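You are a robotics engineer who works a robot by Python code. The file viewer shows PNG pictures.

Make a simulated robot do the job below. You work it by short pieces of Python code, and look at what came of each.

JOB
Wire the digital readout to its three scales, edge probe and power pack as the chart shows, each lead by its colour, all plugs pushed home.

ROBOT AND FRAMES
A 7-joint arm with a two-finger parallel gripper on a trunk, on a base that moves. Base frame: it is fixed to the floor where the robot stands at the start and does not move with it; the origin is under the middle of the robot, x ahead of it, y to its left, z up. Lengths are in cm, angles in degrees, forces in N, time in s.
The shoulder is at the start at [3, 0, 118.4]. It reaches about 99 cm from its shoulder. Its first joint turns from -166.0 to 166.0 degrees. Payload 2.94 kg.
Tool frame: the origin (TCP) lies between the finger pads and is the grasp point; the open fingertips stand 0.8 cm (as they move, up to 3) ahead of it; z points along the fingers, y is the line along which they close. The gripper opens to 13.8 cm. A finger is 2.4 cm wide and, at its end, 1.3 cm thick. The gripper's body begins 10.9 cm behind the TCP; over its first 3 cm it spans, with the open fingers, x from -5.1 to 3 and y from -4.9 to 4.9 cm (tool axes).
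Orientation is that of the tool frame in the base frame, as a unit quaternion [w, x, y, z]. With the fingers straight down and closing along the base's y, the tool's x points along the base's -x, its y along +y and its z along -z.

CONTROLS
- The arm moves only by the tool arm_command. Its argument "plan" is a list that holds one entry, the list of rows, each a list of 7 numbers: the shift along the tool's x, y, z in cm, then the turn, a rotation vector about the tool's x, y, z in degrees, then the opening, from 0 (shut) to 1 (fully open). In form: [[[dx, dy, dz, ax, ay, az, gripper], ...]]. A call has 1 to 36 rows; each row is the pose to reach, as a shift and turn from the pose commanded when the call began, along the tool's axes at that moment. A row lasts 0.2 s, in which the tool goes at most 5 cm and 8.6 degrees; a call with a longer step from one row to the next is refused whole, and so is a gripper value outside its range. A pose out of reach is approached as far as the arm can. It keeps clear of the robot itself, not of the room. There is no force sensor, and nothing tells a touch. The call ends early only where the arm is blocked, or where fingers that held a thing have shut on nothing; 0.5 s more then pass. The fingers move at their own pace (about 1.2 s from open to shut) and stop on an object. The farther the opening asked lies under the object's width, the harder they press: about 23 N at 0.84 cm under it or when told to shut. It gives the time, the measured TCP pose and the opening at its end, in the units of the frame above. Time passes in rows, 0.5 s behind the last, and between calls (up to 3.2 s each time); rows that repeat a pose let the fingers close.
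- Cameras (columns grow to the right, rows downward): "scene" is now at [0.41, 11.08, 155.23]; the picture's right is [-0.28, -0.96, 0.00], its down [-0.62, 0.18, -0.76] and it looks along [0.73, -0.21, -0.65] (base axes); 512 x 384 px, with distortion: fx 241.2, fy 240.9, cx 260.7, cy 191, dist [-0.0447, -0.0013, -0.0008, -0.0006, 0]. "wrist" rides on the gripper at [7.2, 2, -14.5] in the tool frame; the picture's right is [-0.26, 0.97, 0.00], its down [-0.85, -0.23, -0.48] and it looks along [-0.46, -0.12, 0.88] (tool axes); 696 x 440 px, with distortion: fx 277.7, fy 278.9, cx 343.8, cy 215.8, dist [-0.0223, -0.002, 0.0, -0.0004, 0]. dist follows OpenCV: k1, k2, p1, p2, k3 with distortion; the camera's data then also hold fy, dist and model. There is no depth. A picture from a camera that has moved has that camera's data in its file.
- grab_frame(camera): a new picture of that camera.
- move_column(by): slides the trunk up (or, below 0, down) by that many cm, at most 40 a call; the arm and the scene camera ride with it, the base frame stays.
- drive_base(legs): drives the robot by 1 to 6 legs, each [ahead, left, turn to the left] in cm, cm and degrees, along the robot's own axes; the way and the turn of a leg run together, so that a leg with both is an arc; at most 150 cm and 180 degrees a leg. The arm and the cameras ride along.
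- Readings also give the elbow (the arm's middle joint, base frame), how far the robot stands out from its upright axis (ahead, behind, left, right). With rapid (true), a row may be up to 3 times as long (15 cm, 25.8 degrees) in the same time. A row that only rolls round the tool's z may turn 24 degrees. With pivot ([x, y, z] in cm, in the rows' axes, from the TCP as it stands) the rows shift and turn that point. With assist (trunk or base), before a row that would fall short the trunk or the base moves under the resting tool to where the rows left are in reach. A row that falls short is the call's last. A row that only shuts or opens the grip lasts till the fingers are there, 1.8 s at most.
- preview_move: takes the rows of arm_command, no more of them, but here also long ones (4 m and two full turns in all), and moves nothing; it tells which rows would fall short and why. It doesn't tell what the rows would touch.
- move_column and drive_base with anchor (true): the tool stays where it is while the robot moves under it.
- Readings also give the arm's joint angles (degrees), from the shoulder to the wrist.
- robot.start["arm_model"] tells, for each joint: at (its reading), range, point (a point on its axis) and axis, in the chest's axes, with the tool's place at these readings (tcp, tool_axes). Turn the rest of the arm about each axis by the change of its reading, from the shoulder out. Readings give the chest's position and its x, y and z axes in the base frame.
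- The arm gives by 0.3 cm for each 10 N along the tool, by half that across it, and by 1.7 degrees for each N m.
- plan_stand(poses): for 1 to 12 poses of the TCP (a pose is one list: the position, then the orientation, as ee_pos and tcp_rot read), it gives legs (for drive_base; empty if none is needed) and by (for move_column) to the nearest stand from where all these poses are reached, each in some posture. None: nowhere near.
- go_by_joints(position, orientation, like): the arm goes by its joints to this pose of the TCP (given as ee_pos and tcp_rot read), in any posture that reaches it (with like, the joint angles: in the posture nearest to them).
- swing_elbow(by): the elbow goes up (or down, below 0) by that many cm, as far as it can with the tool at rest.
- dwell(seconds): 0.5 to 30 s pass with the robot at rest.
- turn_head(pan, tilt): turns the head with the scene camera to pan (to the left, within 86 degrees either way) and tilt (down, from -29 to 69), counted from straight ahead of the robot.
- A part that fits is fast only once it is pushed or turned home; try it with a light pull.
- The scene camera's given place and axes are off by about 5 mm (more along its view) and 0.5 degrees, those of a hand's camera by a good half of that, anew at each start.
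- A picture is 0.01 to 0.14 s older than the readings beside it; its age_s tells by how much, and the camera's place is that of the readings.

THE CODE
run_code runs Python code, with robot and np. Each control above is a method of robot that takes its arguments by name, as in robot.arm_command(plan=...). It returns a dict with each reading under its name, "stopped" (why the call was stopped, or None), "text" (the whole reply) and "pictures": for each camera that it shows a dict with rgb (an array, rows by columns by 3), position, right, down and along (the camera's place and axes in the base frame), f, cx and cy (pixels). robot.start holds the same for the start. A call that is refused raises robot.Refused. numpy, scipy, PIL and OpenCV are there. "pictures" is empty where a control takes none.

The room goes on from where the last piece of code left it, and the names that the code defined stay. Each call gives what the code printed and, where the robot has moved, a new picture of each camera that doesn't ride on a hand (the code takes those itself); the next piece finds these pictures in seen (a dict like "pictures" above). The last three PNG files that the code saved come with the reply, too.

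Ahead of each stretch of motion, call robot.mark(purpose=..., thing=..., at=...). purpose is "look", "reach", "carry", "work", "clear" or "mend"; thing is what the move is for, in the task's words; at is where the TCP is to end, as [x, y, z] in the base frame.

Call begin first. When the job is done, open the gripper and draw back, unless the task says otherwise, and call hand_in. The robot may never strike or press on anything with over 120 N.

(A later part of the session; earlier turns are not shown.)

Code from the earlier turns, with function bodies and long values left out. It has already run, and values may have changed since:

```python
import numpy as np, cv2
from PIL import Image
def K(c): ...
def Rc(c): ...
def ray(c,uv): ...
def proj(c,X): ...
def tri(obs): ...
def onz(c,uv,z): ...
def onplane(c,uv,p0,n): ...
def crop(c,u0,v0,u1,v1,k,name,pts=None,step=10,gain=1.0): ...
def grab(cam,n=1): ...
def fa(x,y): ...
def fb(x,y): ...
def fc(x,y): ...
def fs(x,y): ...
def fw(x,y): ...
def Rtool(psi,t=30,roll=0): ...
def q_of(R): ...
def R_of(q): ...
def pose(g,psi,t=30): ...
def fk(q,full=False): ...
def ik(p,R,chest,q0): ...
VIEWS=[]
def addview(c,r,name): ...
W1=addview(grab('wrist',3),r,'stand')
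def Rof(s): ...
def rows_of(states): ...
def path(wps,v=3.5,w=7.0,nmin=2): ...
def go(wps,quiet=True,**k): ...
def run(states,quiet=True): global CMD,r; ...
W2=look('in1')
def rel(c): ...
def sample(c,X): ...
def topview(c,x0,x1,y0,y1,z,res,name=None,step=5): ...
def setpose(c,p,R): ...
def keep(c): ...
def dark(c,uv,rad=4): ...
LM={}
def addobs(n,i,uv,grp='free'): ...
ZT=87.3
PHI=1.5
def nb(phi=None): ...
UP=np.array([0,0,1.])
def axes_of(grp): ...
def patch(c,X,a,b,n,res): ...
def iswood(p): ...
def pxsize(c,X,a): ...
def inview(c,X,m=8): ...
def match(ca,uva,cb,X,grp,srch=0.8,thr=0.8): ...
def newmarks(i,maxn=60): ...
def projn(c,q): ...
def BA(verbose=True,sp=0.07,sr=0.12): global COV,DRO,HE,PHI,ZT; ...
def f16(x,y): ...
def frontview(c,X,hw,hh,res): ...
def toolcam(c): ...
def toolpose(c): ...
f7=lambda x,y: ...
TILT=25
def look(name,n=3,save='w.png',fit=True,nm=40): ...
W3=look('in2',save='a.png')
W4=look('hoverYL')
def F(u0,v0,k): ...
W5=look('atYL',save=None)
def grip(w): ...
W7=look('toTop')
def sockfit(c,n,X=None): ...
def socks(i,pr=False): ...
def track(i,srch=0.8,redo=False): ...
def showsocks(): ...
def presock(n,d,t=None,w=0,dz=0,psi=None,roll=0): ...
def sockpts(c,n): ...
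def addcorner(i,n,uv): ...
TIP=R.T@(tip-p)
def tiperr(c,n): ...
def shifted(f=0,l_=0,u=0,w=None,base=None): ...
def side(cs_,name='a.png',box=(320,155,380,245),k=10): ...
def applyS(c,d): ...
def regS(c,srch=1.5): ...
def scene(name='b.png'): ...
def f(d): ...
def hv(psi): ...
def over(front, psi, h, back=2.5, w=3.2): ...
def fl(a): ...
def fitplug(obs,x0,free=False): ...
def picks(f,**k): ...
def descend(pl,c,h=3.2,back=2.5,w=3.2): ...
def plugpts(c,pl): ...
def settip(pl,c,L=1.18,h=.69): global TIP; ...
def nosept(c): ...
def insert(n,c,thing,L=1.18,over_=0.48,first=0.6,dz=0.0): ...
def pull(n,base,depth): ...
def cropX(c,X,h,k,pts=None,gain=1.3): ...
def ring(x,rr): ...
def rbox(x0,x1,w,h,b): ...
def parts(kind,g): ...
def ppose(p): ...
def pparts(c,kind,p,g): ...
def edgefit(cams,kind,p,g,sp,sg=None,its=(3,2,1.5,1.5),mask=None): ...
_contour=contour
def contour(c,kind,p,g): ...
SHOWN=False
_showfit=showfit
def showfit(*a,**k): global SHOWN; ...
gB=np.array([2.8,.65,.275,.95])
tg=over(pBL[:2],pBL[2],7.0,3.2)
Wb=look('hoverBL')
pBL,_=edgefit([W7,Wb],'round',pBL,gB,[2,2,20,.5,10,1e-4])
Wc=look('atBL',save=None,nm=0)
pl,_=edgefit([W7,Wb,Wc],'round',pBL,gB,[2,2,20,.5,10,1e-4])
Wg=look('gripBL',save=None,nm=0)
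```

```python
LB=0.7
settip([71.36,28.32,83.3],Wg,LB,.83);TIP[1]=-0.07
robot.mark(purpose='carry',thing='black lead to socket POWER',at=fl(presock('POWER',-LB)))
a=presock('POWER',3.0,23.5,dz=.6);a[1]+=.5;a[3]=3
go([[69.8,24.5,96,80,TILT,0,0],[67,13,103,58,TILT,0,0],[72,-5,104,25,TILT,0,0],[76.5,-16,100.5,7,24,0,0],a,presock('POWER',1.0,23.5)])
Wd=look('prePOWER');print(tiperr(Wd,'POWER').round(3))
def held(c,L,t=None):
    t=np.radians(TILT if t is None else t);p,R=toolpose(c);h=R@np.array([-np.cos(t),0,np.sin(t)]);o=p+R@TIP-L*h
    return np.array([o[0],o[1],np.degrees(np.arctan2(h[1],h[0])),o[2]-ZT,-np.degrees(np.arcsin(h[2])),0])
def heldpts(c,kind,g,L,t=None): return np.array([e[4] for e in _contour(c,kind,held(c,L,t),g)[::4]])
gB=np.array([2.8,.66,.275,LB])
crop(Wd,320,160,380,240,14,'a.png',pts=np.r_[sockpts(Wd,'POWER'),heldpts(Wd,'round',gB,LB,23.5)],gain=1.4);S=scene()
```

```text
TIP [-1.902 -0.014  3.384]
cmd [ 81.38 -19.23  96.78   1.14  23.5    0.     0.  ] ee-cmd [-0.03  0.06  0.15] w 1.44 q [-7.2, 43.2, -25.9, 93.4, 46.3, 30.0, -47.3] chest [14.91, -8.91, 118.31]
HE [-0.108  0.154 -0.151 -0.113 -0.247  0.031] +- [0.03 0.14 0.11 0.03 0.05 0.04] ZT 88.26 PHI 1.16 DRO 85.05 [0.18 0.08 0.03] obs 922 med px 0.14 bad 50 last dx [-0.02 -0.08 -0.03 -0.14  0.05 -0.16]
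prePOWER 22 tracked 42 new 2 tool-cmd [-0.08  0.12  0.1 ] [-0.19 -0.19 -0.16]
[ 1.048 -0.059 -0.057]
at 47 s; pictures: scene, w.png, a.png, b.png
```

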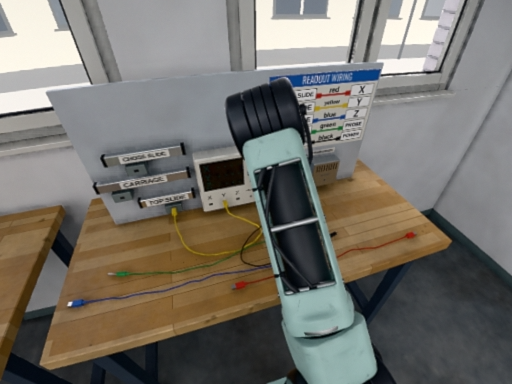

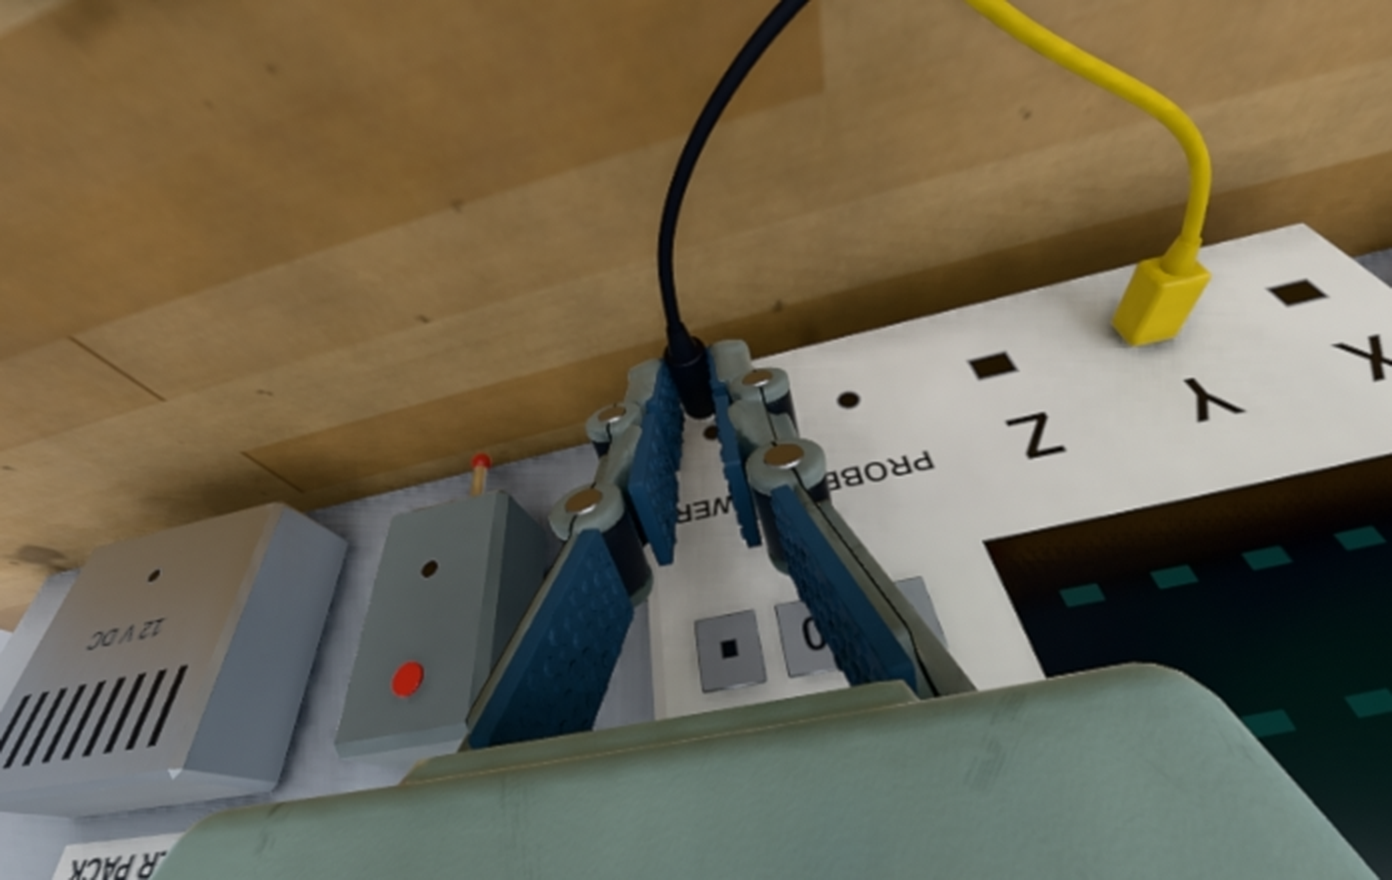

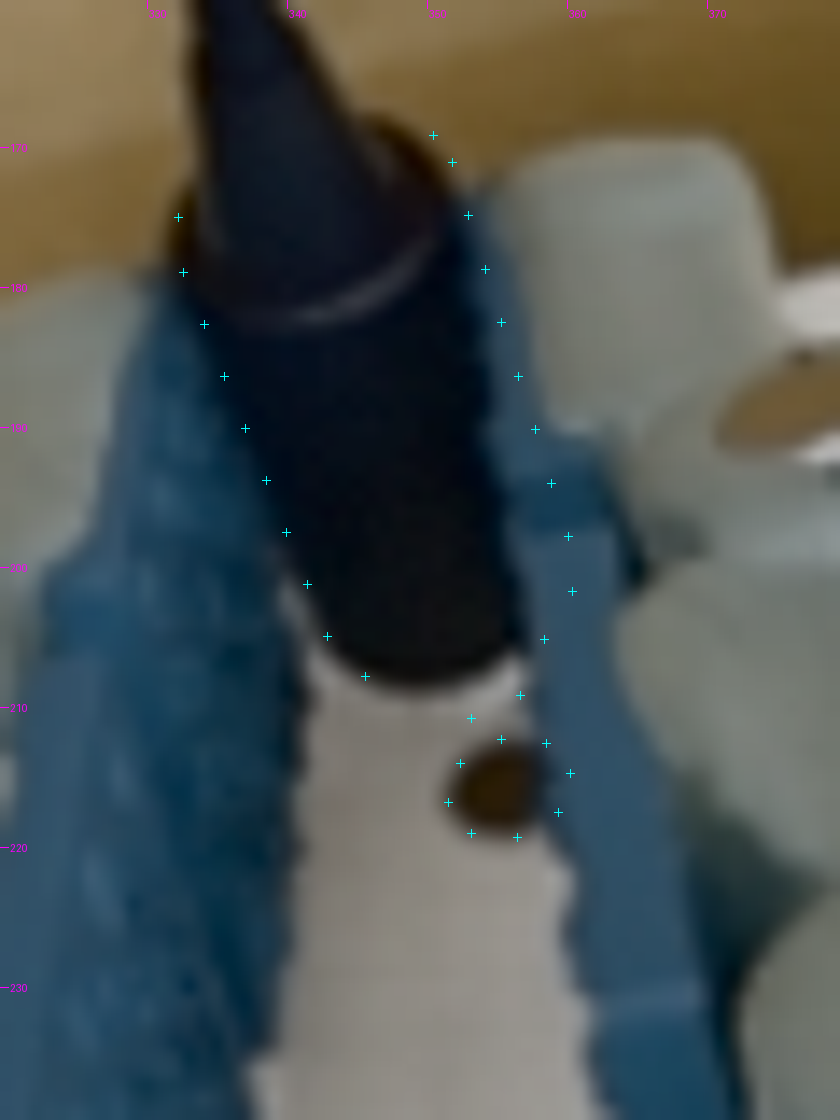

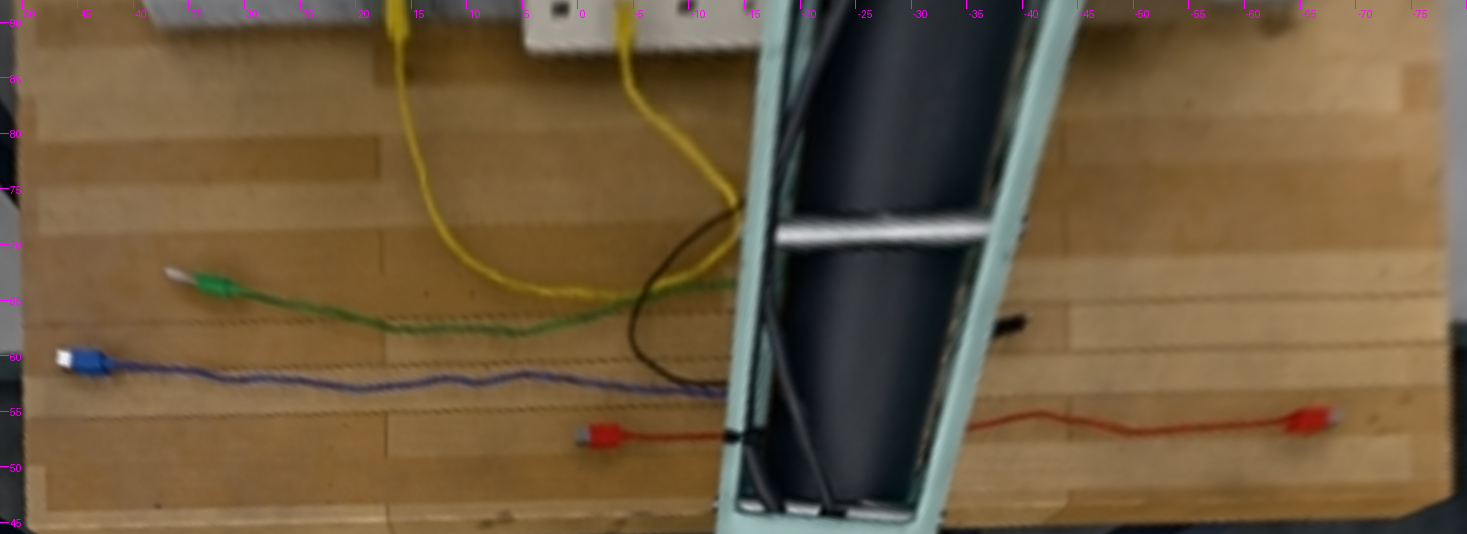

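```python
gR=np.array([2.8,.8,.7,1.2])
def seat(n,cams,kind,g,name='c.png',h=45,k=6):
    X=LM[n]['X'];g=g.copy();g[3]=0.02
    p,_=edgefit(cams,kind,[X[0],X[1],PHI,X[2]-ZT,0,0],g,[1,.03,1,.03,1,1e-4],its=(3,2,1.5,1.5));print(n,'gap',round((X-ppose(p)[0])@nb()[0],3));showfit(cams,kind,p,g,name,h,k)
_,gR=edgefit([W2,W3,W4,W5],'rect',[71.27,-8.0,89.7,.69,0,0],gR,[1,1,10,.5,5,5],[.3,.2,.2,.3])
seat('Y',[Wd],'rect',gR,'b.png');seat('top',[VIEWS[16]],'rect',gR,'c.png')
TIP[1]=-.11
base,c1,dp=insert('POWER',Wd,'black plug into socket POWER',L=LB,first=.5)
side([Wd,c1])
```

```text
fit [71.31, -7.95, 89.72, 0.71, -0.24, -0.35] [2.72  0.803 0.647 1.166] med px 0.10149999999999999
fit [85.17, -3.59, 1.06, 6.2, -0.11, 0.0] [2.72  0.803 0.647 0.02 ] med px 0.1505
Y gap -0.042
fit [86.77, 15.31, 0.78, 5.6, -0.9, 0.0] [2.72  0.803 0.647 0.02 ] med px 0.2135
top gap -0.02
err [ 1.048 -0.019 -0.057]
cmd [ 82.92 -19.22  96.69   1.14  23.5    0.     0.  ] ee-cmd [-0.31  0.06  0.27] w 1.44 q [-7.2, 45.1, -26.4, 89.9, 45.4, 31.9, -45.5] chest [14.87, -8.98, 118.39]
lag 0.29
cmd [ 83.6  -19.21  96.6    1.14  23.5    0.     0.  ] ee-cmd [-0.45 -0.06  0.19] w 1.44 q [-7.4, 46.1, -26.8, 88.3, 44.9, 32.8, -44.3] chest [14.84, -8.99, 118.39]
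HE [-0.109  0.148 -0.149 -0.113 -0.246  0.025] +- [0.03 0.14 0.11 0.03 0.05 0.04] ZT 88.26 PHI 1.17 DRO 85.05 [0.18 0.07 0.03] obs 970 med px 0.14 bad 55 last dx [-0.04  0.01  0.04 -0.09  0.06  0.  ]
homePOWER 23 tracked 42 new 0 tool-cmd [-0.53  0.1   0.14] [-0.21  0.37 -0.13]
home [-0.703  0.009  0.099] lag 0.43
at 49 s; pictures: scene, b.png, c.png, a.png
```

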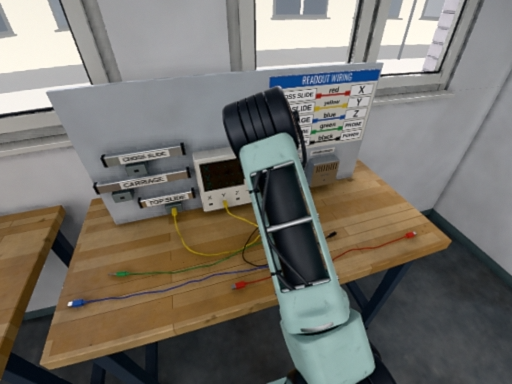

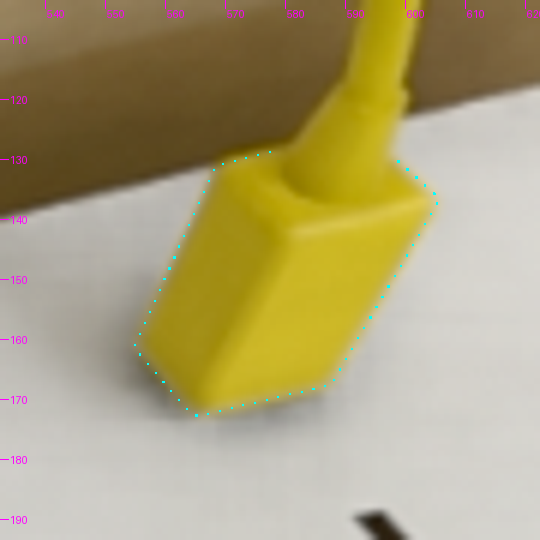

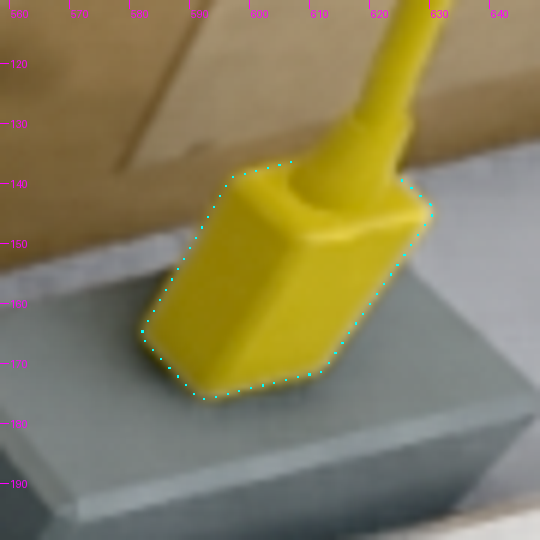

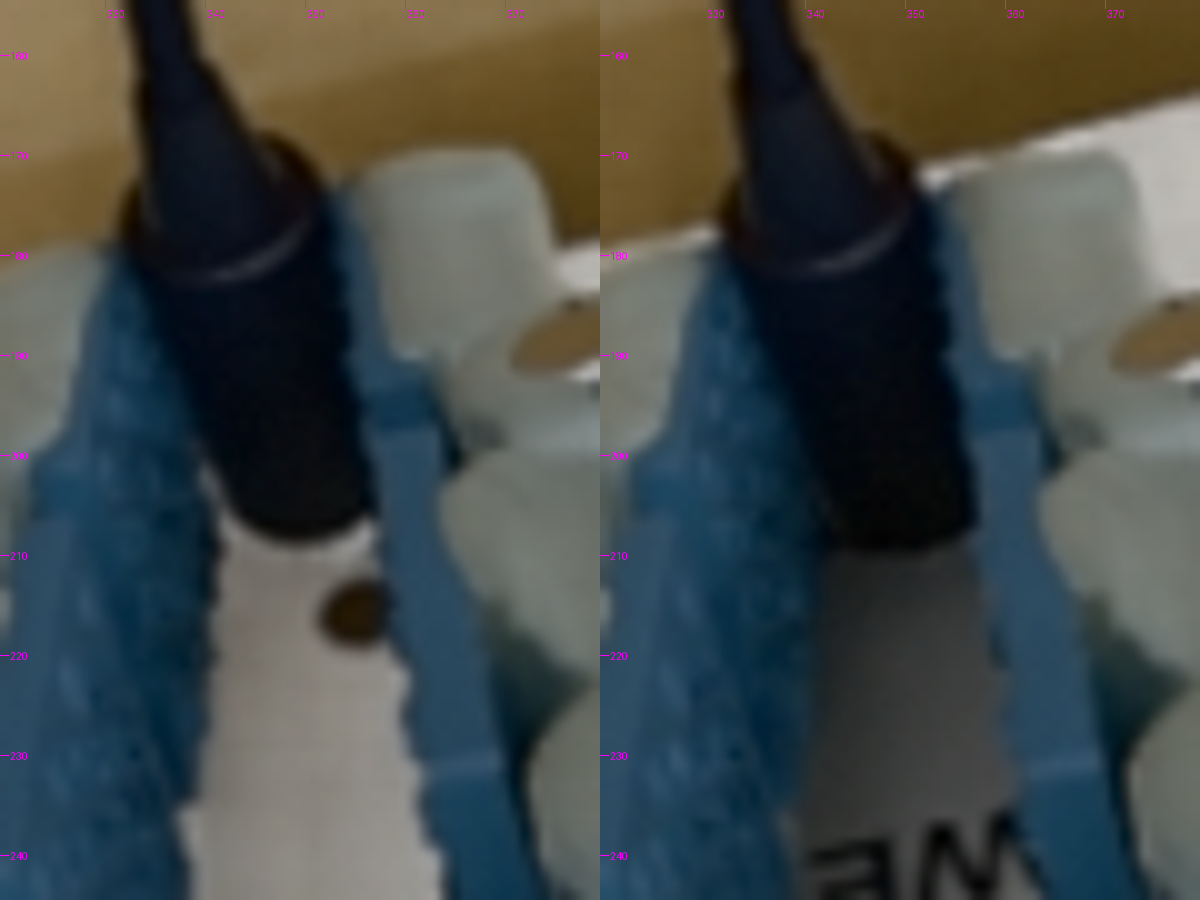

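```python
c2=pull('POWER',base,dp);side([Wd,c1,c2],k=8)
```

```text
cmd [ 83.01 -19.22  96.74   1.14  23.5    0.     0.  ] ee-cmd [ 0.14 -0.05  0.02] w 1.44 q [-7.1, 45.5, -26.3, 89.2, 45.3, 31.8, -45.1] chest [15.01, -9.1, 118.42]
HE [-0.109  0.133 -0.14  -0.122 -0.255  0.024] +- [0.03 0.14 0.11 0.03 0.05 0.04] ZT 88.24 PHI 1.17 DRO 85.05 [0.18 0.07 0.03] obs 1021 med px 0.14 bad 56 last dx [ 0.03  0.05 -0.06 -0.15 -0.02 -0.03]
pullPOWER 24 tracked 46 new 0 tool-cmd [ 0.06  0.1  -0.02] [-0.21 -0.03 -0.12]
pull [-0.719  0.011  0.079]
at 50 s; pictures: scene, a.png
```

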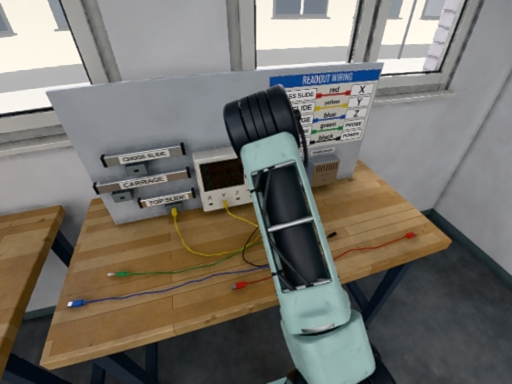

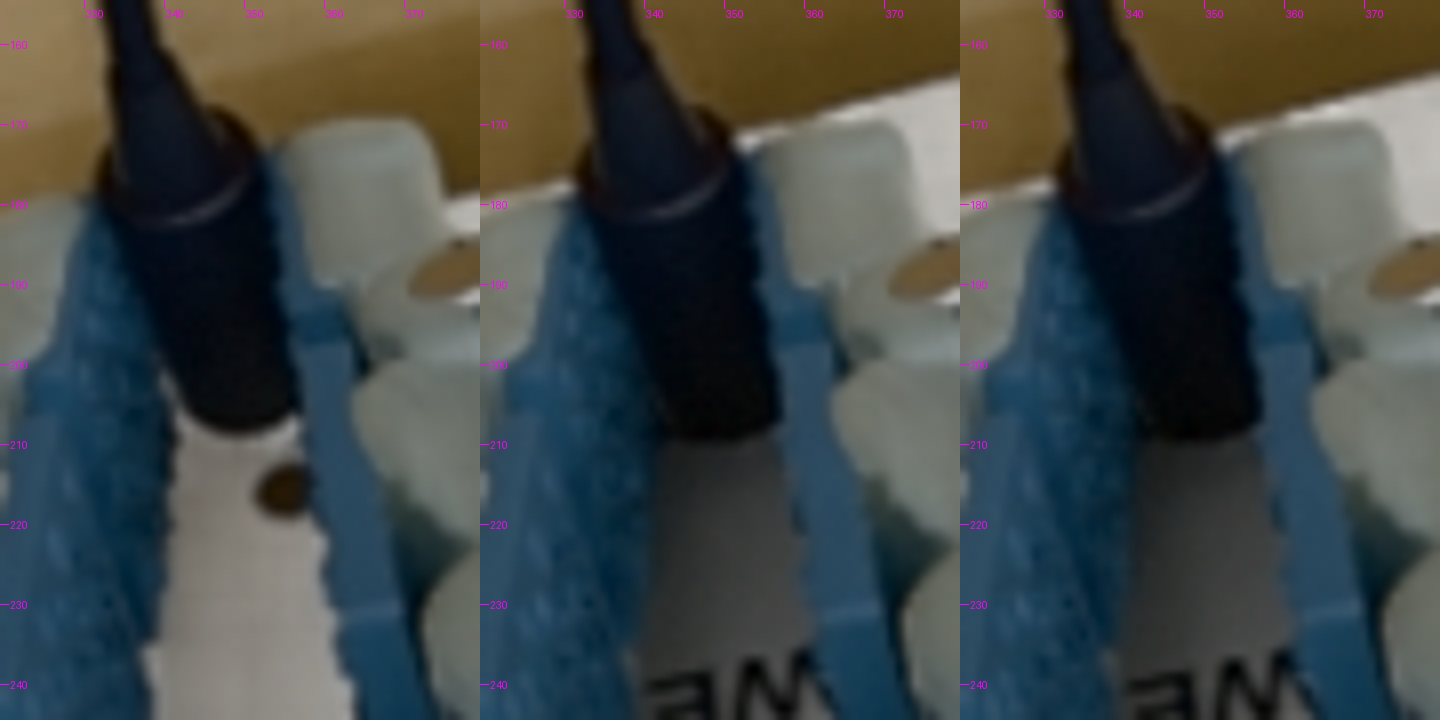

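```python
robot.mark(purpose='clear',thing='black plug in socket POWER',at=fl(shifted(-2,0,3.5)))
grip(3.2)
robot.mark(purpose='reach',thing='green lead, right plug',at=[67.5,-28,91.3])
go([shifted(-1.8,0,3.2),[71.5,-27,101,-42,TILT,0,3.2]]);Wa=look('toGR');topview(Wa,50,90,-55,0,ZT+.7,0.04,'a.png');
```

```text
cmd [ 83.01 -19.22  96.74   1.14  23.5    0.     3.2 ] ee-cmd [ 0.01 -0.03  0.13] w 3.18 q [-7.2, 45.3, -26.3, 89.4, 45.3, 31.7, -45.1] chest [14.79, -9.04, 118.46]
cmd [ 71.5 -27.  101.  -42.   25.    0.    3.2] ee-cmd [0.05 0.13 0.16] w 3.18 q [-28.0, 39.0, -53.4, 109.0, 42.3, 27.7, -4.9] chest [14.8, -9.03, 118.47]
HE [-0.11   0.123 -0.137 -0.123 -0.255  0.016] +- [0.03 0.14 0.11 0.03 0.04 0.04] ZT 88.24 PHI 1.16 DRO 85.05 [0.18 0.07 0.03] obs 1068 med px 0.14 bad 57 last dx [-0.01  0.03 -0.13 -0.04  0.08  0.02]
toGR 25 tracked 42 new 6 tool-cmd [0.07 0.13 0.15] [ 0.16 -0.02 -0.25]
at 53 s; pictures: scene, w.png, a.png
```

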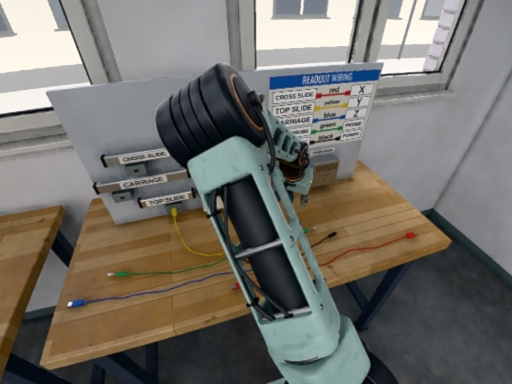

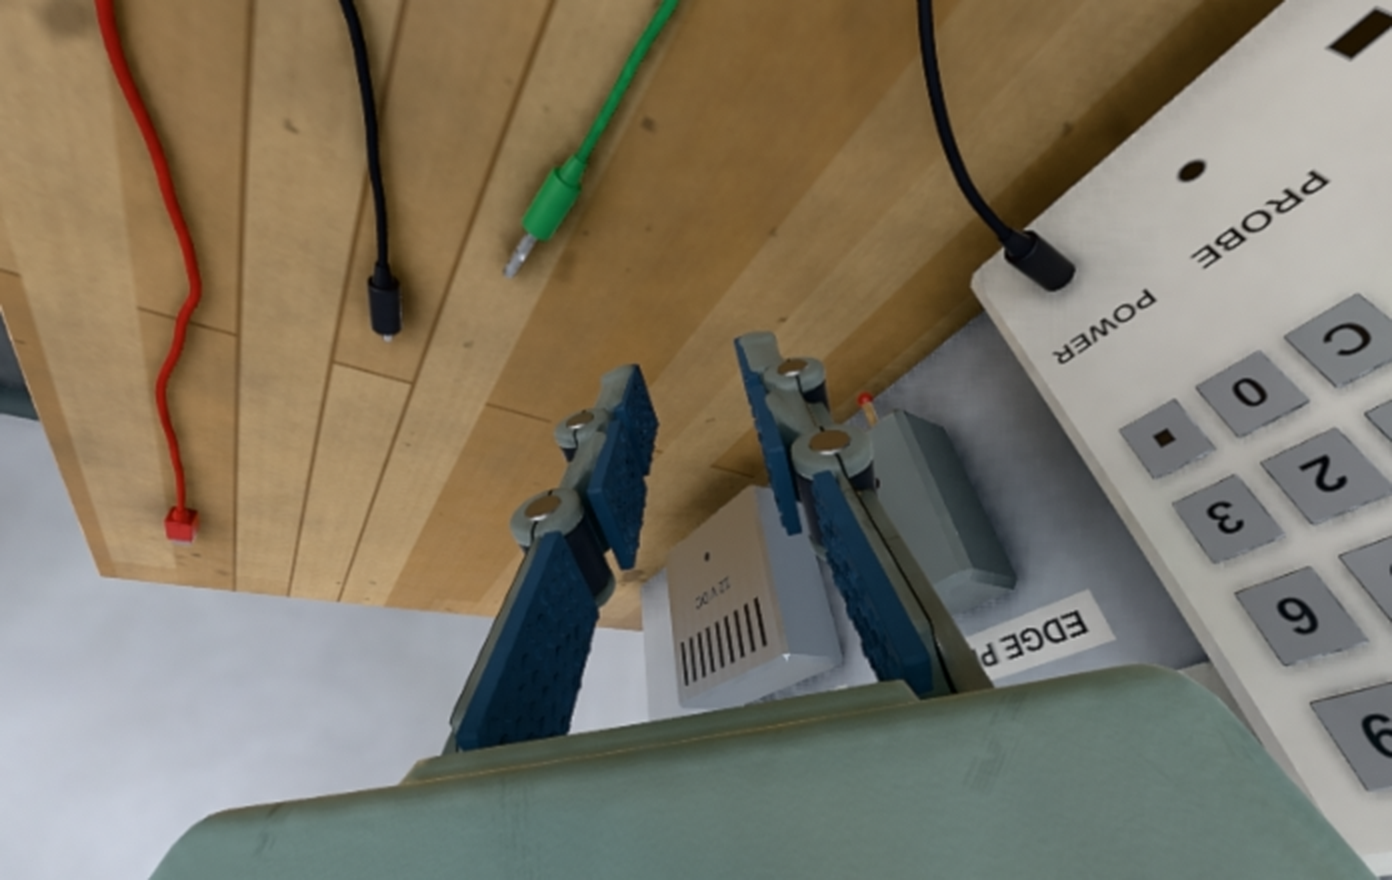

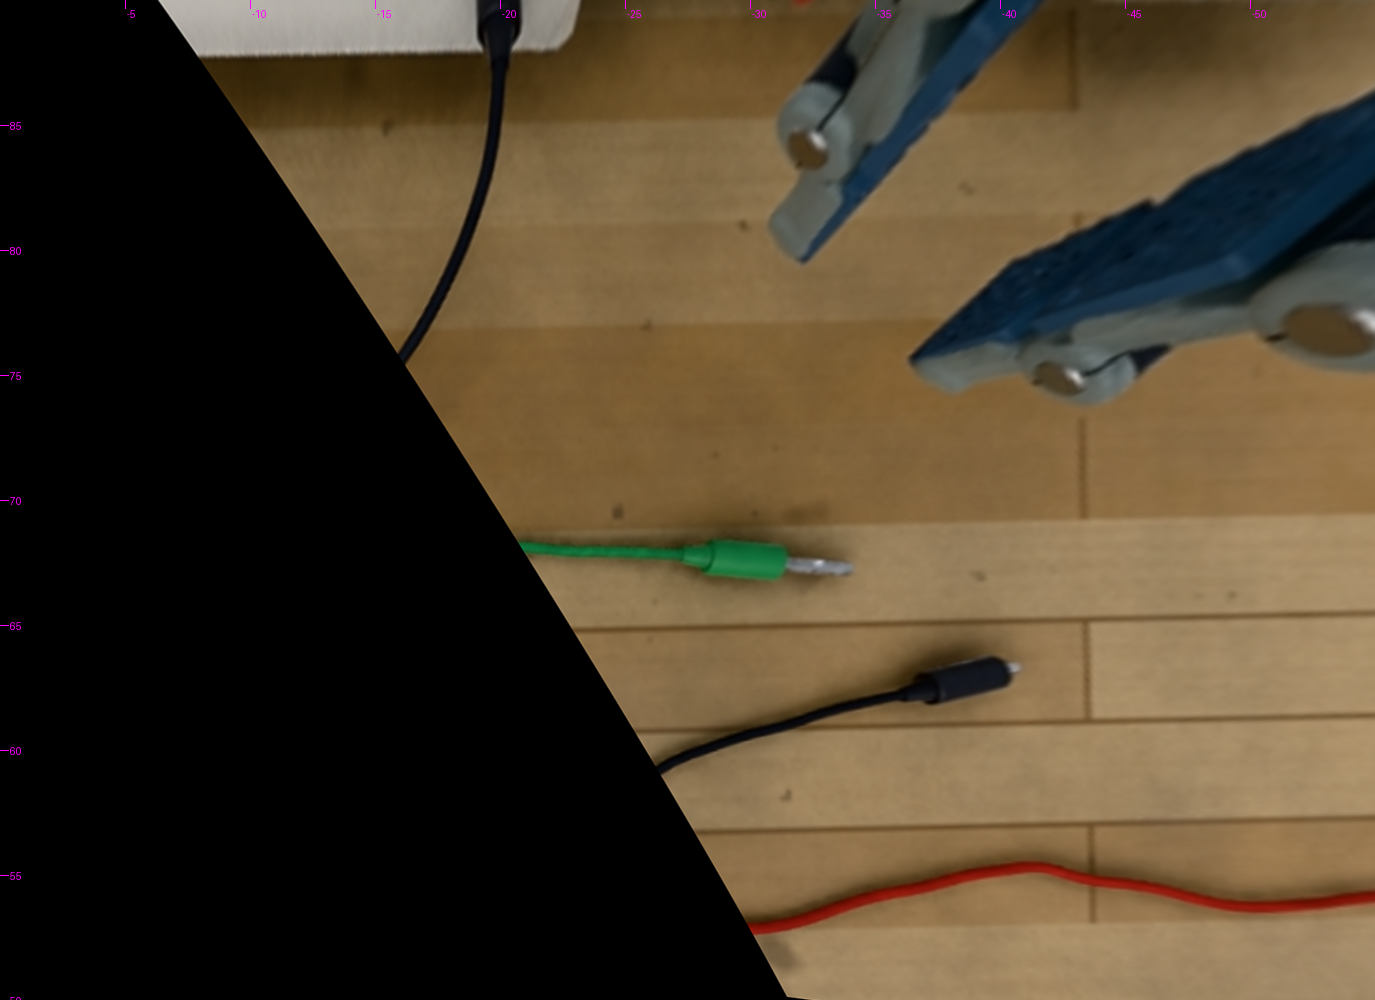

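```python
seat('POWER',[Wa],'round',gB,'c.png',30,9)
gG=np.array([2.75,.71,.317,2.9])
pGR,_=edgefit([Wa],'round',[67.45,-31.0,-95,.72,0,0],gG,[2,2,20,.05,1,1e-4],its=(5,3,2,1.5))
go([over(pGR[:2],pGR[2],6.8,3.2)]);Wb=look('hoverGR',save=None)
pGR,g=edgefit([Wa,Wb],'round',pGR,gG,[2,2,20,.5,10,1e-4],[.2,.05,1e-4,1e-4]);showfit([Wa,Wb],'round',pGR,g,'a.png',38,9);S=scene()
```

```text
fit [85.43, -19.19, 1.28, 6.23, -0.57, 0.0] [2.8   0.66  0.275 0.02 ] med px 0.10149999999999999
POWER gap 0.013
fit [67.53, -31.04, -94.17, 0.7, 0.02, 0.0] [2.75  0.71  0.317 2.9  ] med px 0.1785
cmd [ 67.76 -27.85  95.04 -94.17  25.     0.     3.2 ] ee-cmd [0.12 0.03 0.2 ] w 3.18 q [-36.5, 65.7, -69.3, 99.2, 46.4, 49.8, 51.8] chest [14.92, -8.99, 118.55]
HE [-0.102  0.096 -0.118 -0.125 -0.253  0.014] +- [0.03 0.14 0.11 0.03 0.04 0.04] ZT 88.21 PHI 1.17 DRO 85.05 [0.18 0.07 0.03] obs 1096 med px 0.14 bad 58 last dx [ 0.08 -0.09 -0.07 -0.04  0.    0.02]
hoverGR 26 tracked 27 new 7 tool-cmd [ 0.13 -0.02  0.15] [-0.03 -0.08 -0.14]
fit [67.52, -31.09, -94.43, 0.61, 1.73, 0.0] [2.776 0.691 0.317 2.9  ] med px 0.17149999999999999
at 55 s; pictures: scene, c.png, a.png, b.png
```

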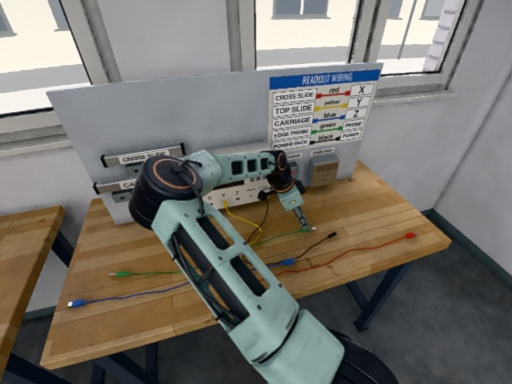

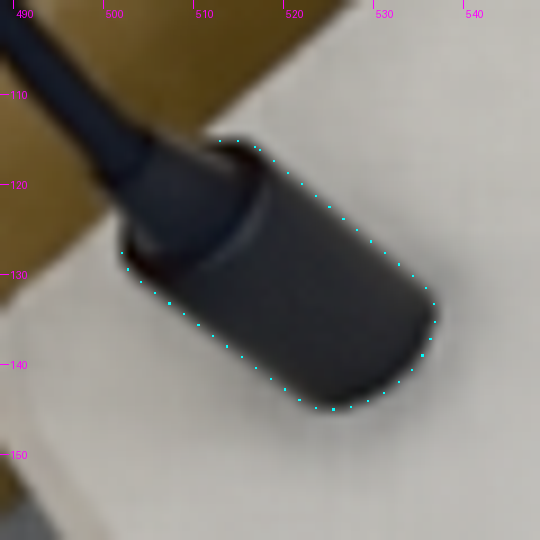

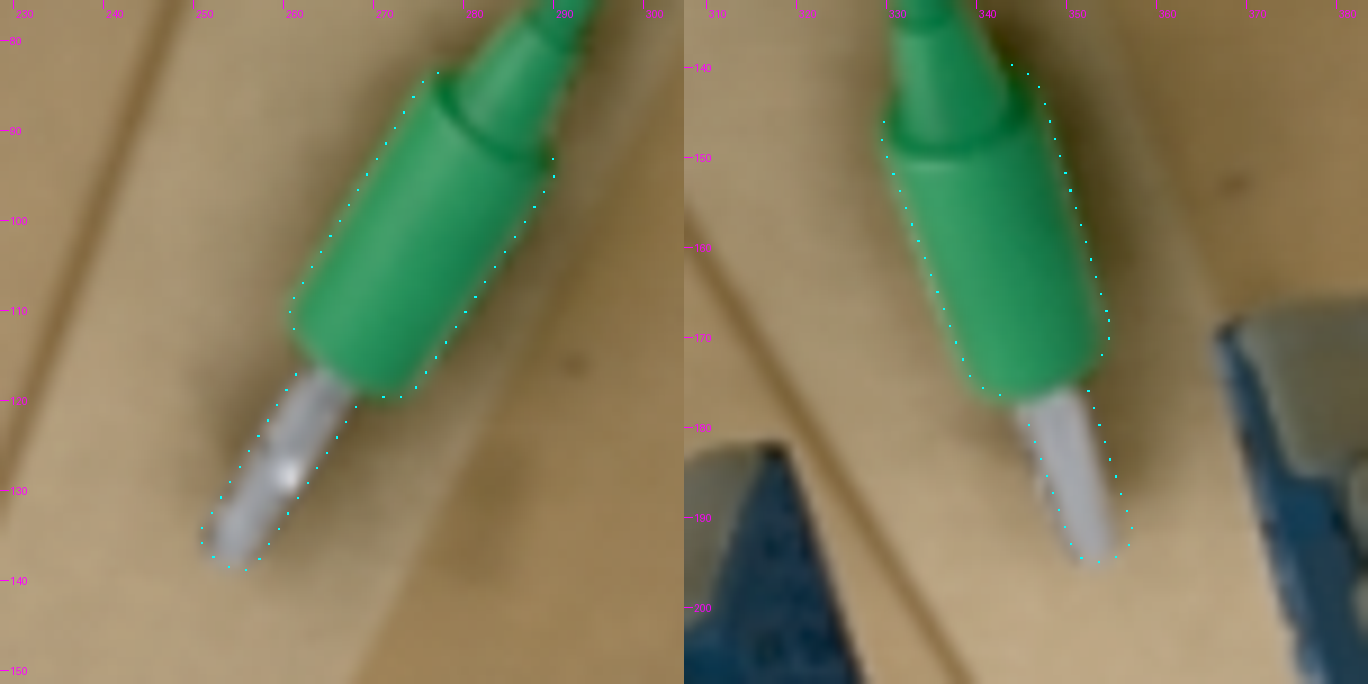

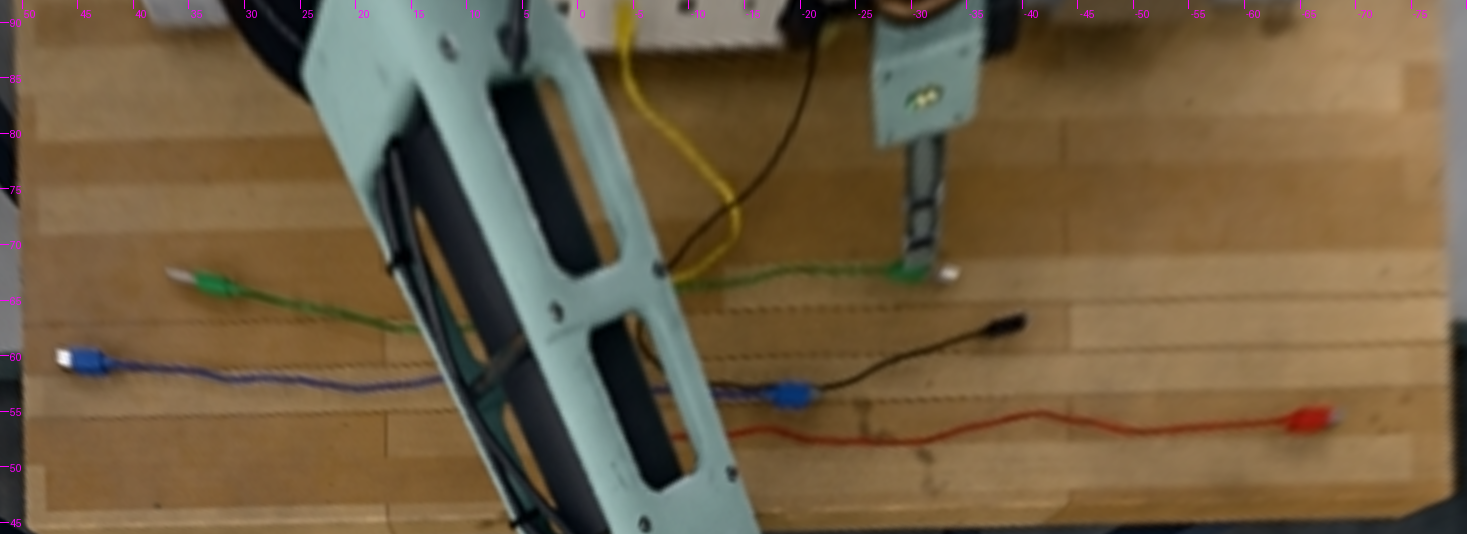

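```python
descend(pGR,Wb,h=2.96,back=2.45,w=3.2);Wc=look('atGR',save=None,nm=0)
pl,g=edgefit([Wa,Wb,Wc],'round',pGR,gG,[2,2,20,.5,10,1e-4],[.2,.05,1e-4,1e-4])
p2=pl.copy();p2[3]=.72;p2[4]=0
p2,g2=edgefit([Wa,Wb,Wc],'round',p2,gG,[2,2,20,1e-3,1e-3,1e-4],[.2,.05,1e-4,1e-4]);showfit([Wa,Wb,Wc],'round',p2,g2,'a.png',38,7)
o,R=ppose(p2);tp=o+2.9*R[:,0]
Image.fromarray(np.hstack([cropX(c,tp,14,18,gain=1) for c in (Wa,Wb,Wc)])).save('b.png');print([proj(c,tp)[0].astype(int)-14 for c in (Wa,Wb,Wc)])
```

```text
cmd [ 67.59 -28.63  91.02 -94.43  25.     0.     3.2 ] ee-cmd [-0.09 -0.07  0.31] w 3.18 q [-33.9, 68.3, -65.2, 99.2, 48.8, 45.6, 51.1] chest [14.93, -8.99, 118.55]
HE [-0.107  0.091 -0.121 -0.128 -0.251  0.014] +- [0.03 0.14 0.11 0.03 0.04 0.04] ZT 88.21 PHI 1.17 DRO 85.04 [0.18 0.07 0.03] obs 1131 med px 0.14 bad 60 last dx [-0.    0.06 -0.03 -0.03 -0.02 -0.03]
atGR 27 tracked 31 new 0 tool-cmd [ 0.11 -0.03  0.12] [-0.01  0.03  0.13]
fit [67.52, -31.09, -94.33, 0.62, 1.63, 0.0] [2.791 0.697 0.317 2.9  ] med px 0.17149999999999999
fit [67.53, -31.03, -94.3, 0.72, -0.0, 0.0] [2.749 0.693 0.317 2.9  ] med px 0.20299999999999999
[array([240, 123]), array([340, 179]), array([346, 210])]
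at 56 s; pictures: scene, a.png, b.png
```

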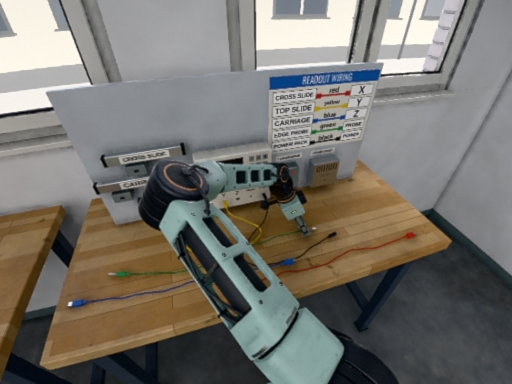

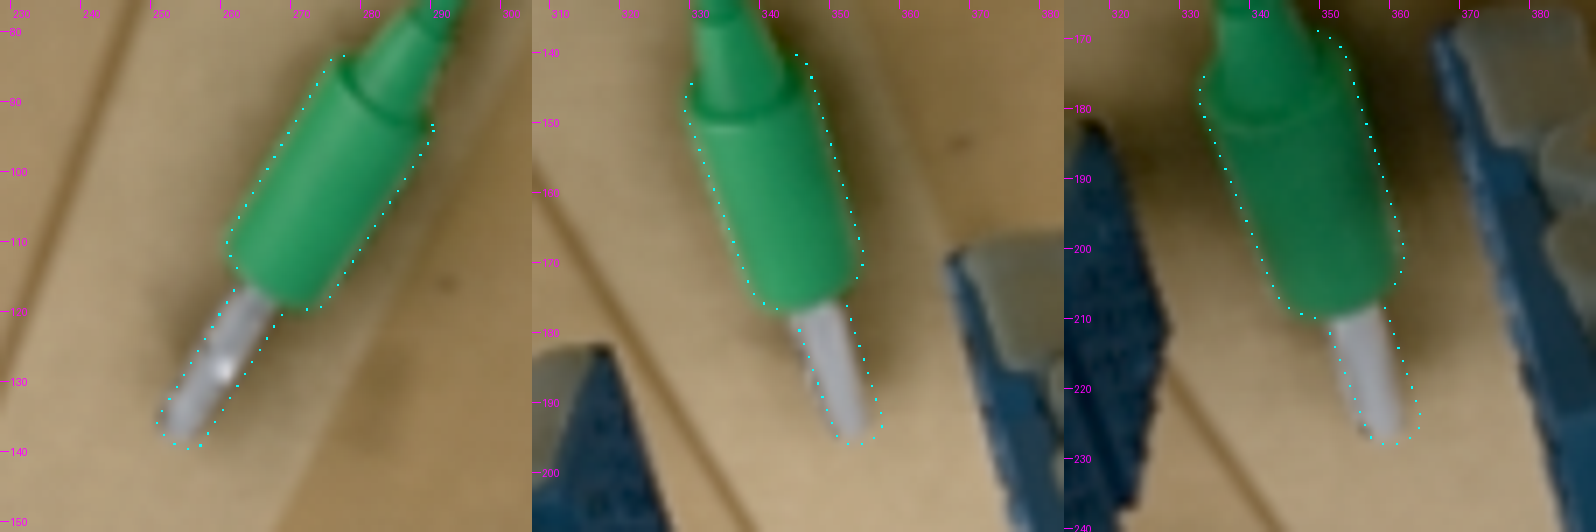

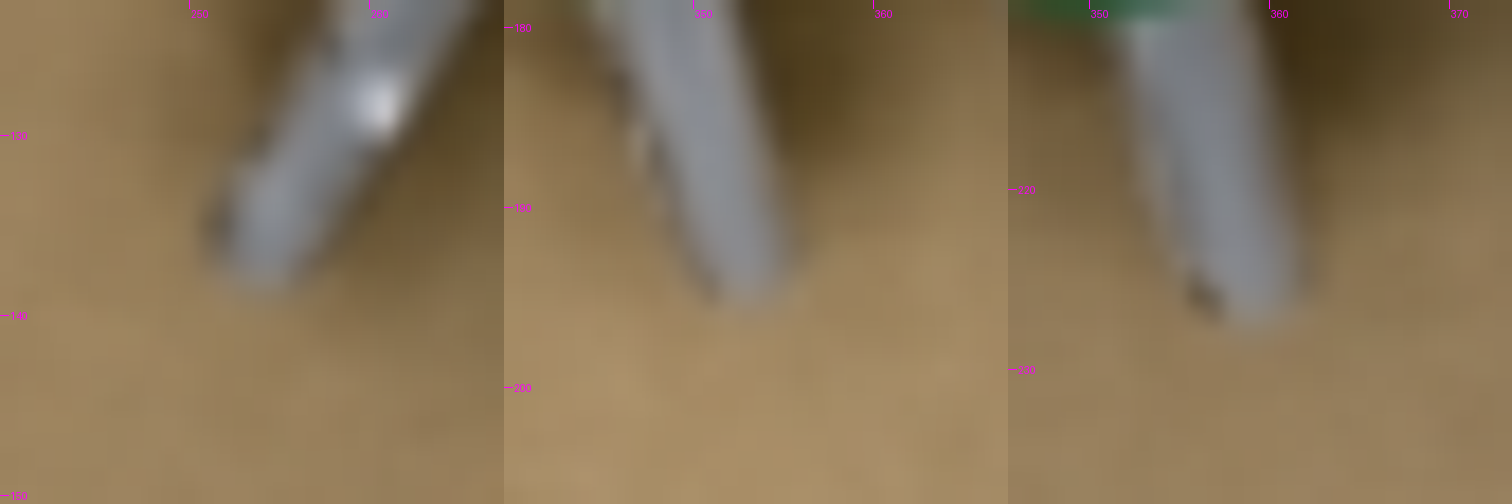

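```python
tt,res=tri([(Wa,(253.7,139.0)),(Wb,(353.1,195.8)),(Wc,(359.4,227.9))]);print(tt.round(2),tt[2]-ZT-.317,res,tp.round(2))
grip(0);Wg=look('gripGR',save=None,fit=False)
side([Wc,Wg],'a.png',box=(320,150,375,235),k=12)
```

```text
[ 67.23 -33.8   89.31] 0.7889830869196219 [array([-0.32, -0.69]), array([0.33, 0.15]), array([0.36, 0.27])] [ 67.31 -33.92  88.93]
cmd [ 67.59 -28.63  91.02 -94.43  25.     0.     0.  ] ee-cmd [-0.12 -0.06  0.3 ] w 1.39 q [-33.9, 68.4, -65.2, 99.2, 48.8, 45.7, 51.4] chest [14.93, -8.99, 118.55]
at 57 s; pictures: scene, a.png
```

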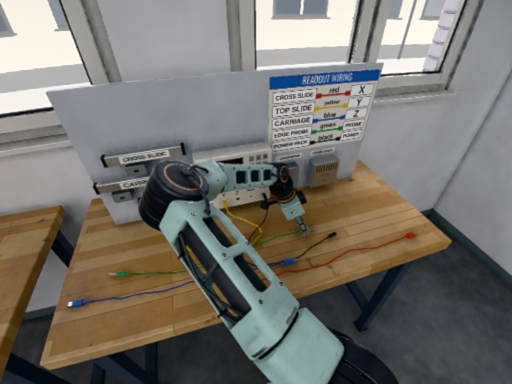

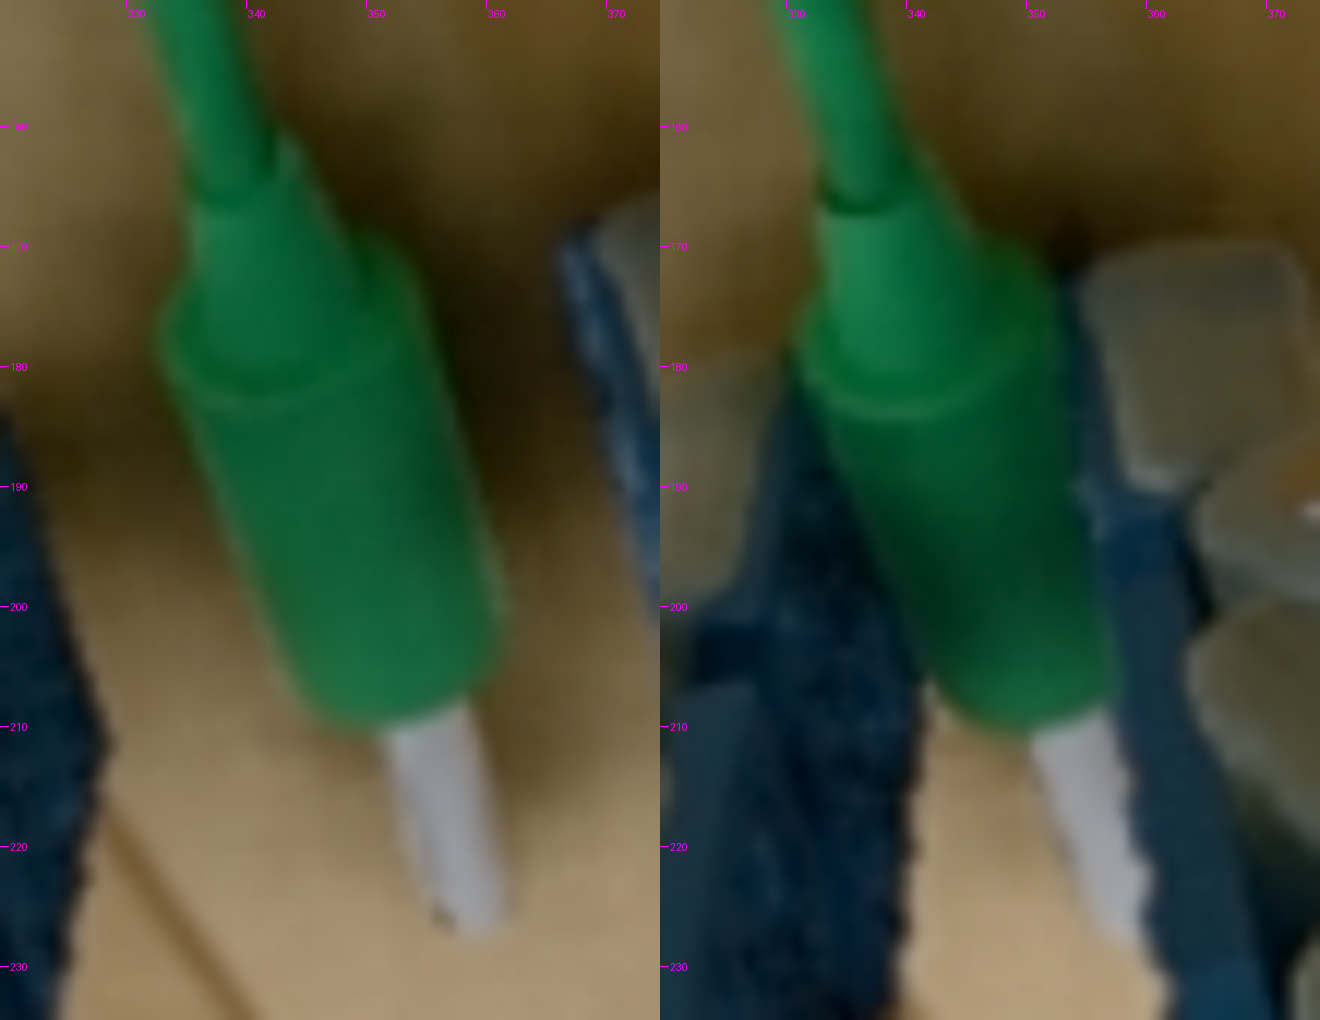

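```python
LG=2.9;gG=np.array([2.77,.7,.317,LG])
p,R=toolpose(Wc);top_=onz(Wc,(358.6,228.2),ZT+.71+.317);TIP=R.T@(top_-.317*UP-p);print(TIP)
robot.mark(purpose='carry',thing='green lead to the edge probe',at=fl(presock('edge',-LG)))
a=presock('edge',3.0,dz=0);a[1]-=.3;a[3]=-5
go([[68.2,-29.5,95,-88,TILT,0,0],[73,-32,98.5,-42,TILT,0,0],a,presock('edge',1.0)])
Wd=look('preEdge');print(tiperr(Wd,'edge').round(3),LM['edge']['X'],list(LM['edge']['obs']))
crop(Wd,320,165,380,250,14,'a.png',pts=np.r_[sockpts(Wd,'edge'),heldpts(Wd,'round',gG,LG)],gain=1.4);S=scene()
```

```text
[-3.81272857 -0.18201765  4.23100583]
cmd [ 81.03 -31.74  98.9    1.17  25.     0.     0.  ] ee-cmd [-0.08  0.18  0.08] w 1.39 q [9.7, 44.3, -21.5, 85.8, 45.1, 36.0, -57.2] chest [14.93, -8.97, 118.41]
HE [-0.108  0.073 -0.103 -0.121 -0.267  0.021] +- [0.03 0.14 0.11 0.03 0.04 0.04] ZT 88.18 PHI 1.12 DRO 85.05 [0.18 0.07 0.03] obs 1176 med px 0.15 bad 64 last dx [ 0.09 -0.01 -0.13 -0.    0.14  0.01]
preEdge 28 tracked 42 new 4 tool-cmd [-0.01  0.07  0.08] [ 0.05 -0.16  0.01]
[ 0.966 -0.036 -0.076] [ 87.2319502  -31.75261002  96.69064407] [0, 1, 13, 16, 17, 18, 22, 23, 24]
at 61 s; pictures: scene, w.png, a.png, b.png
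```

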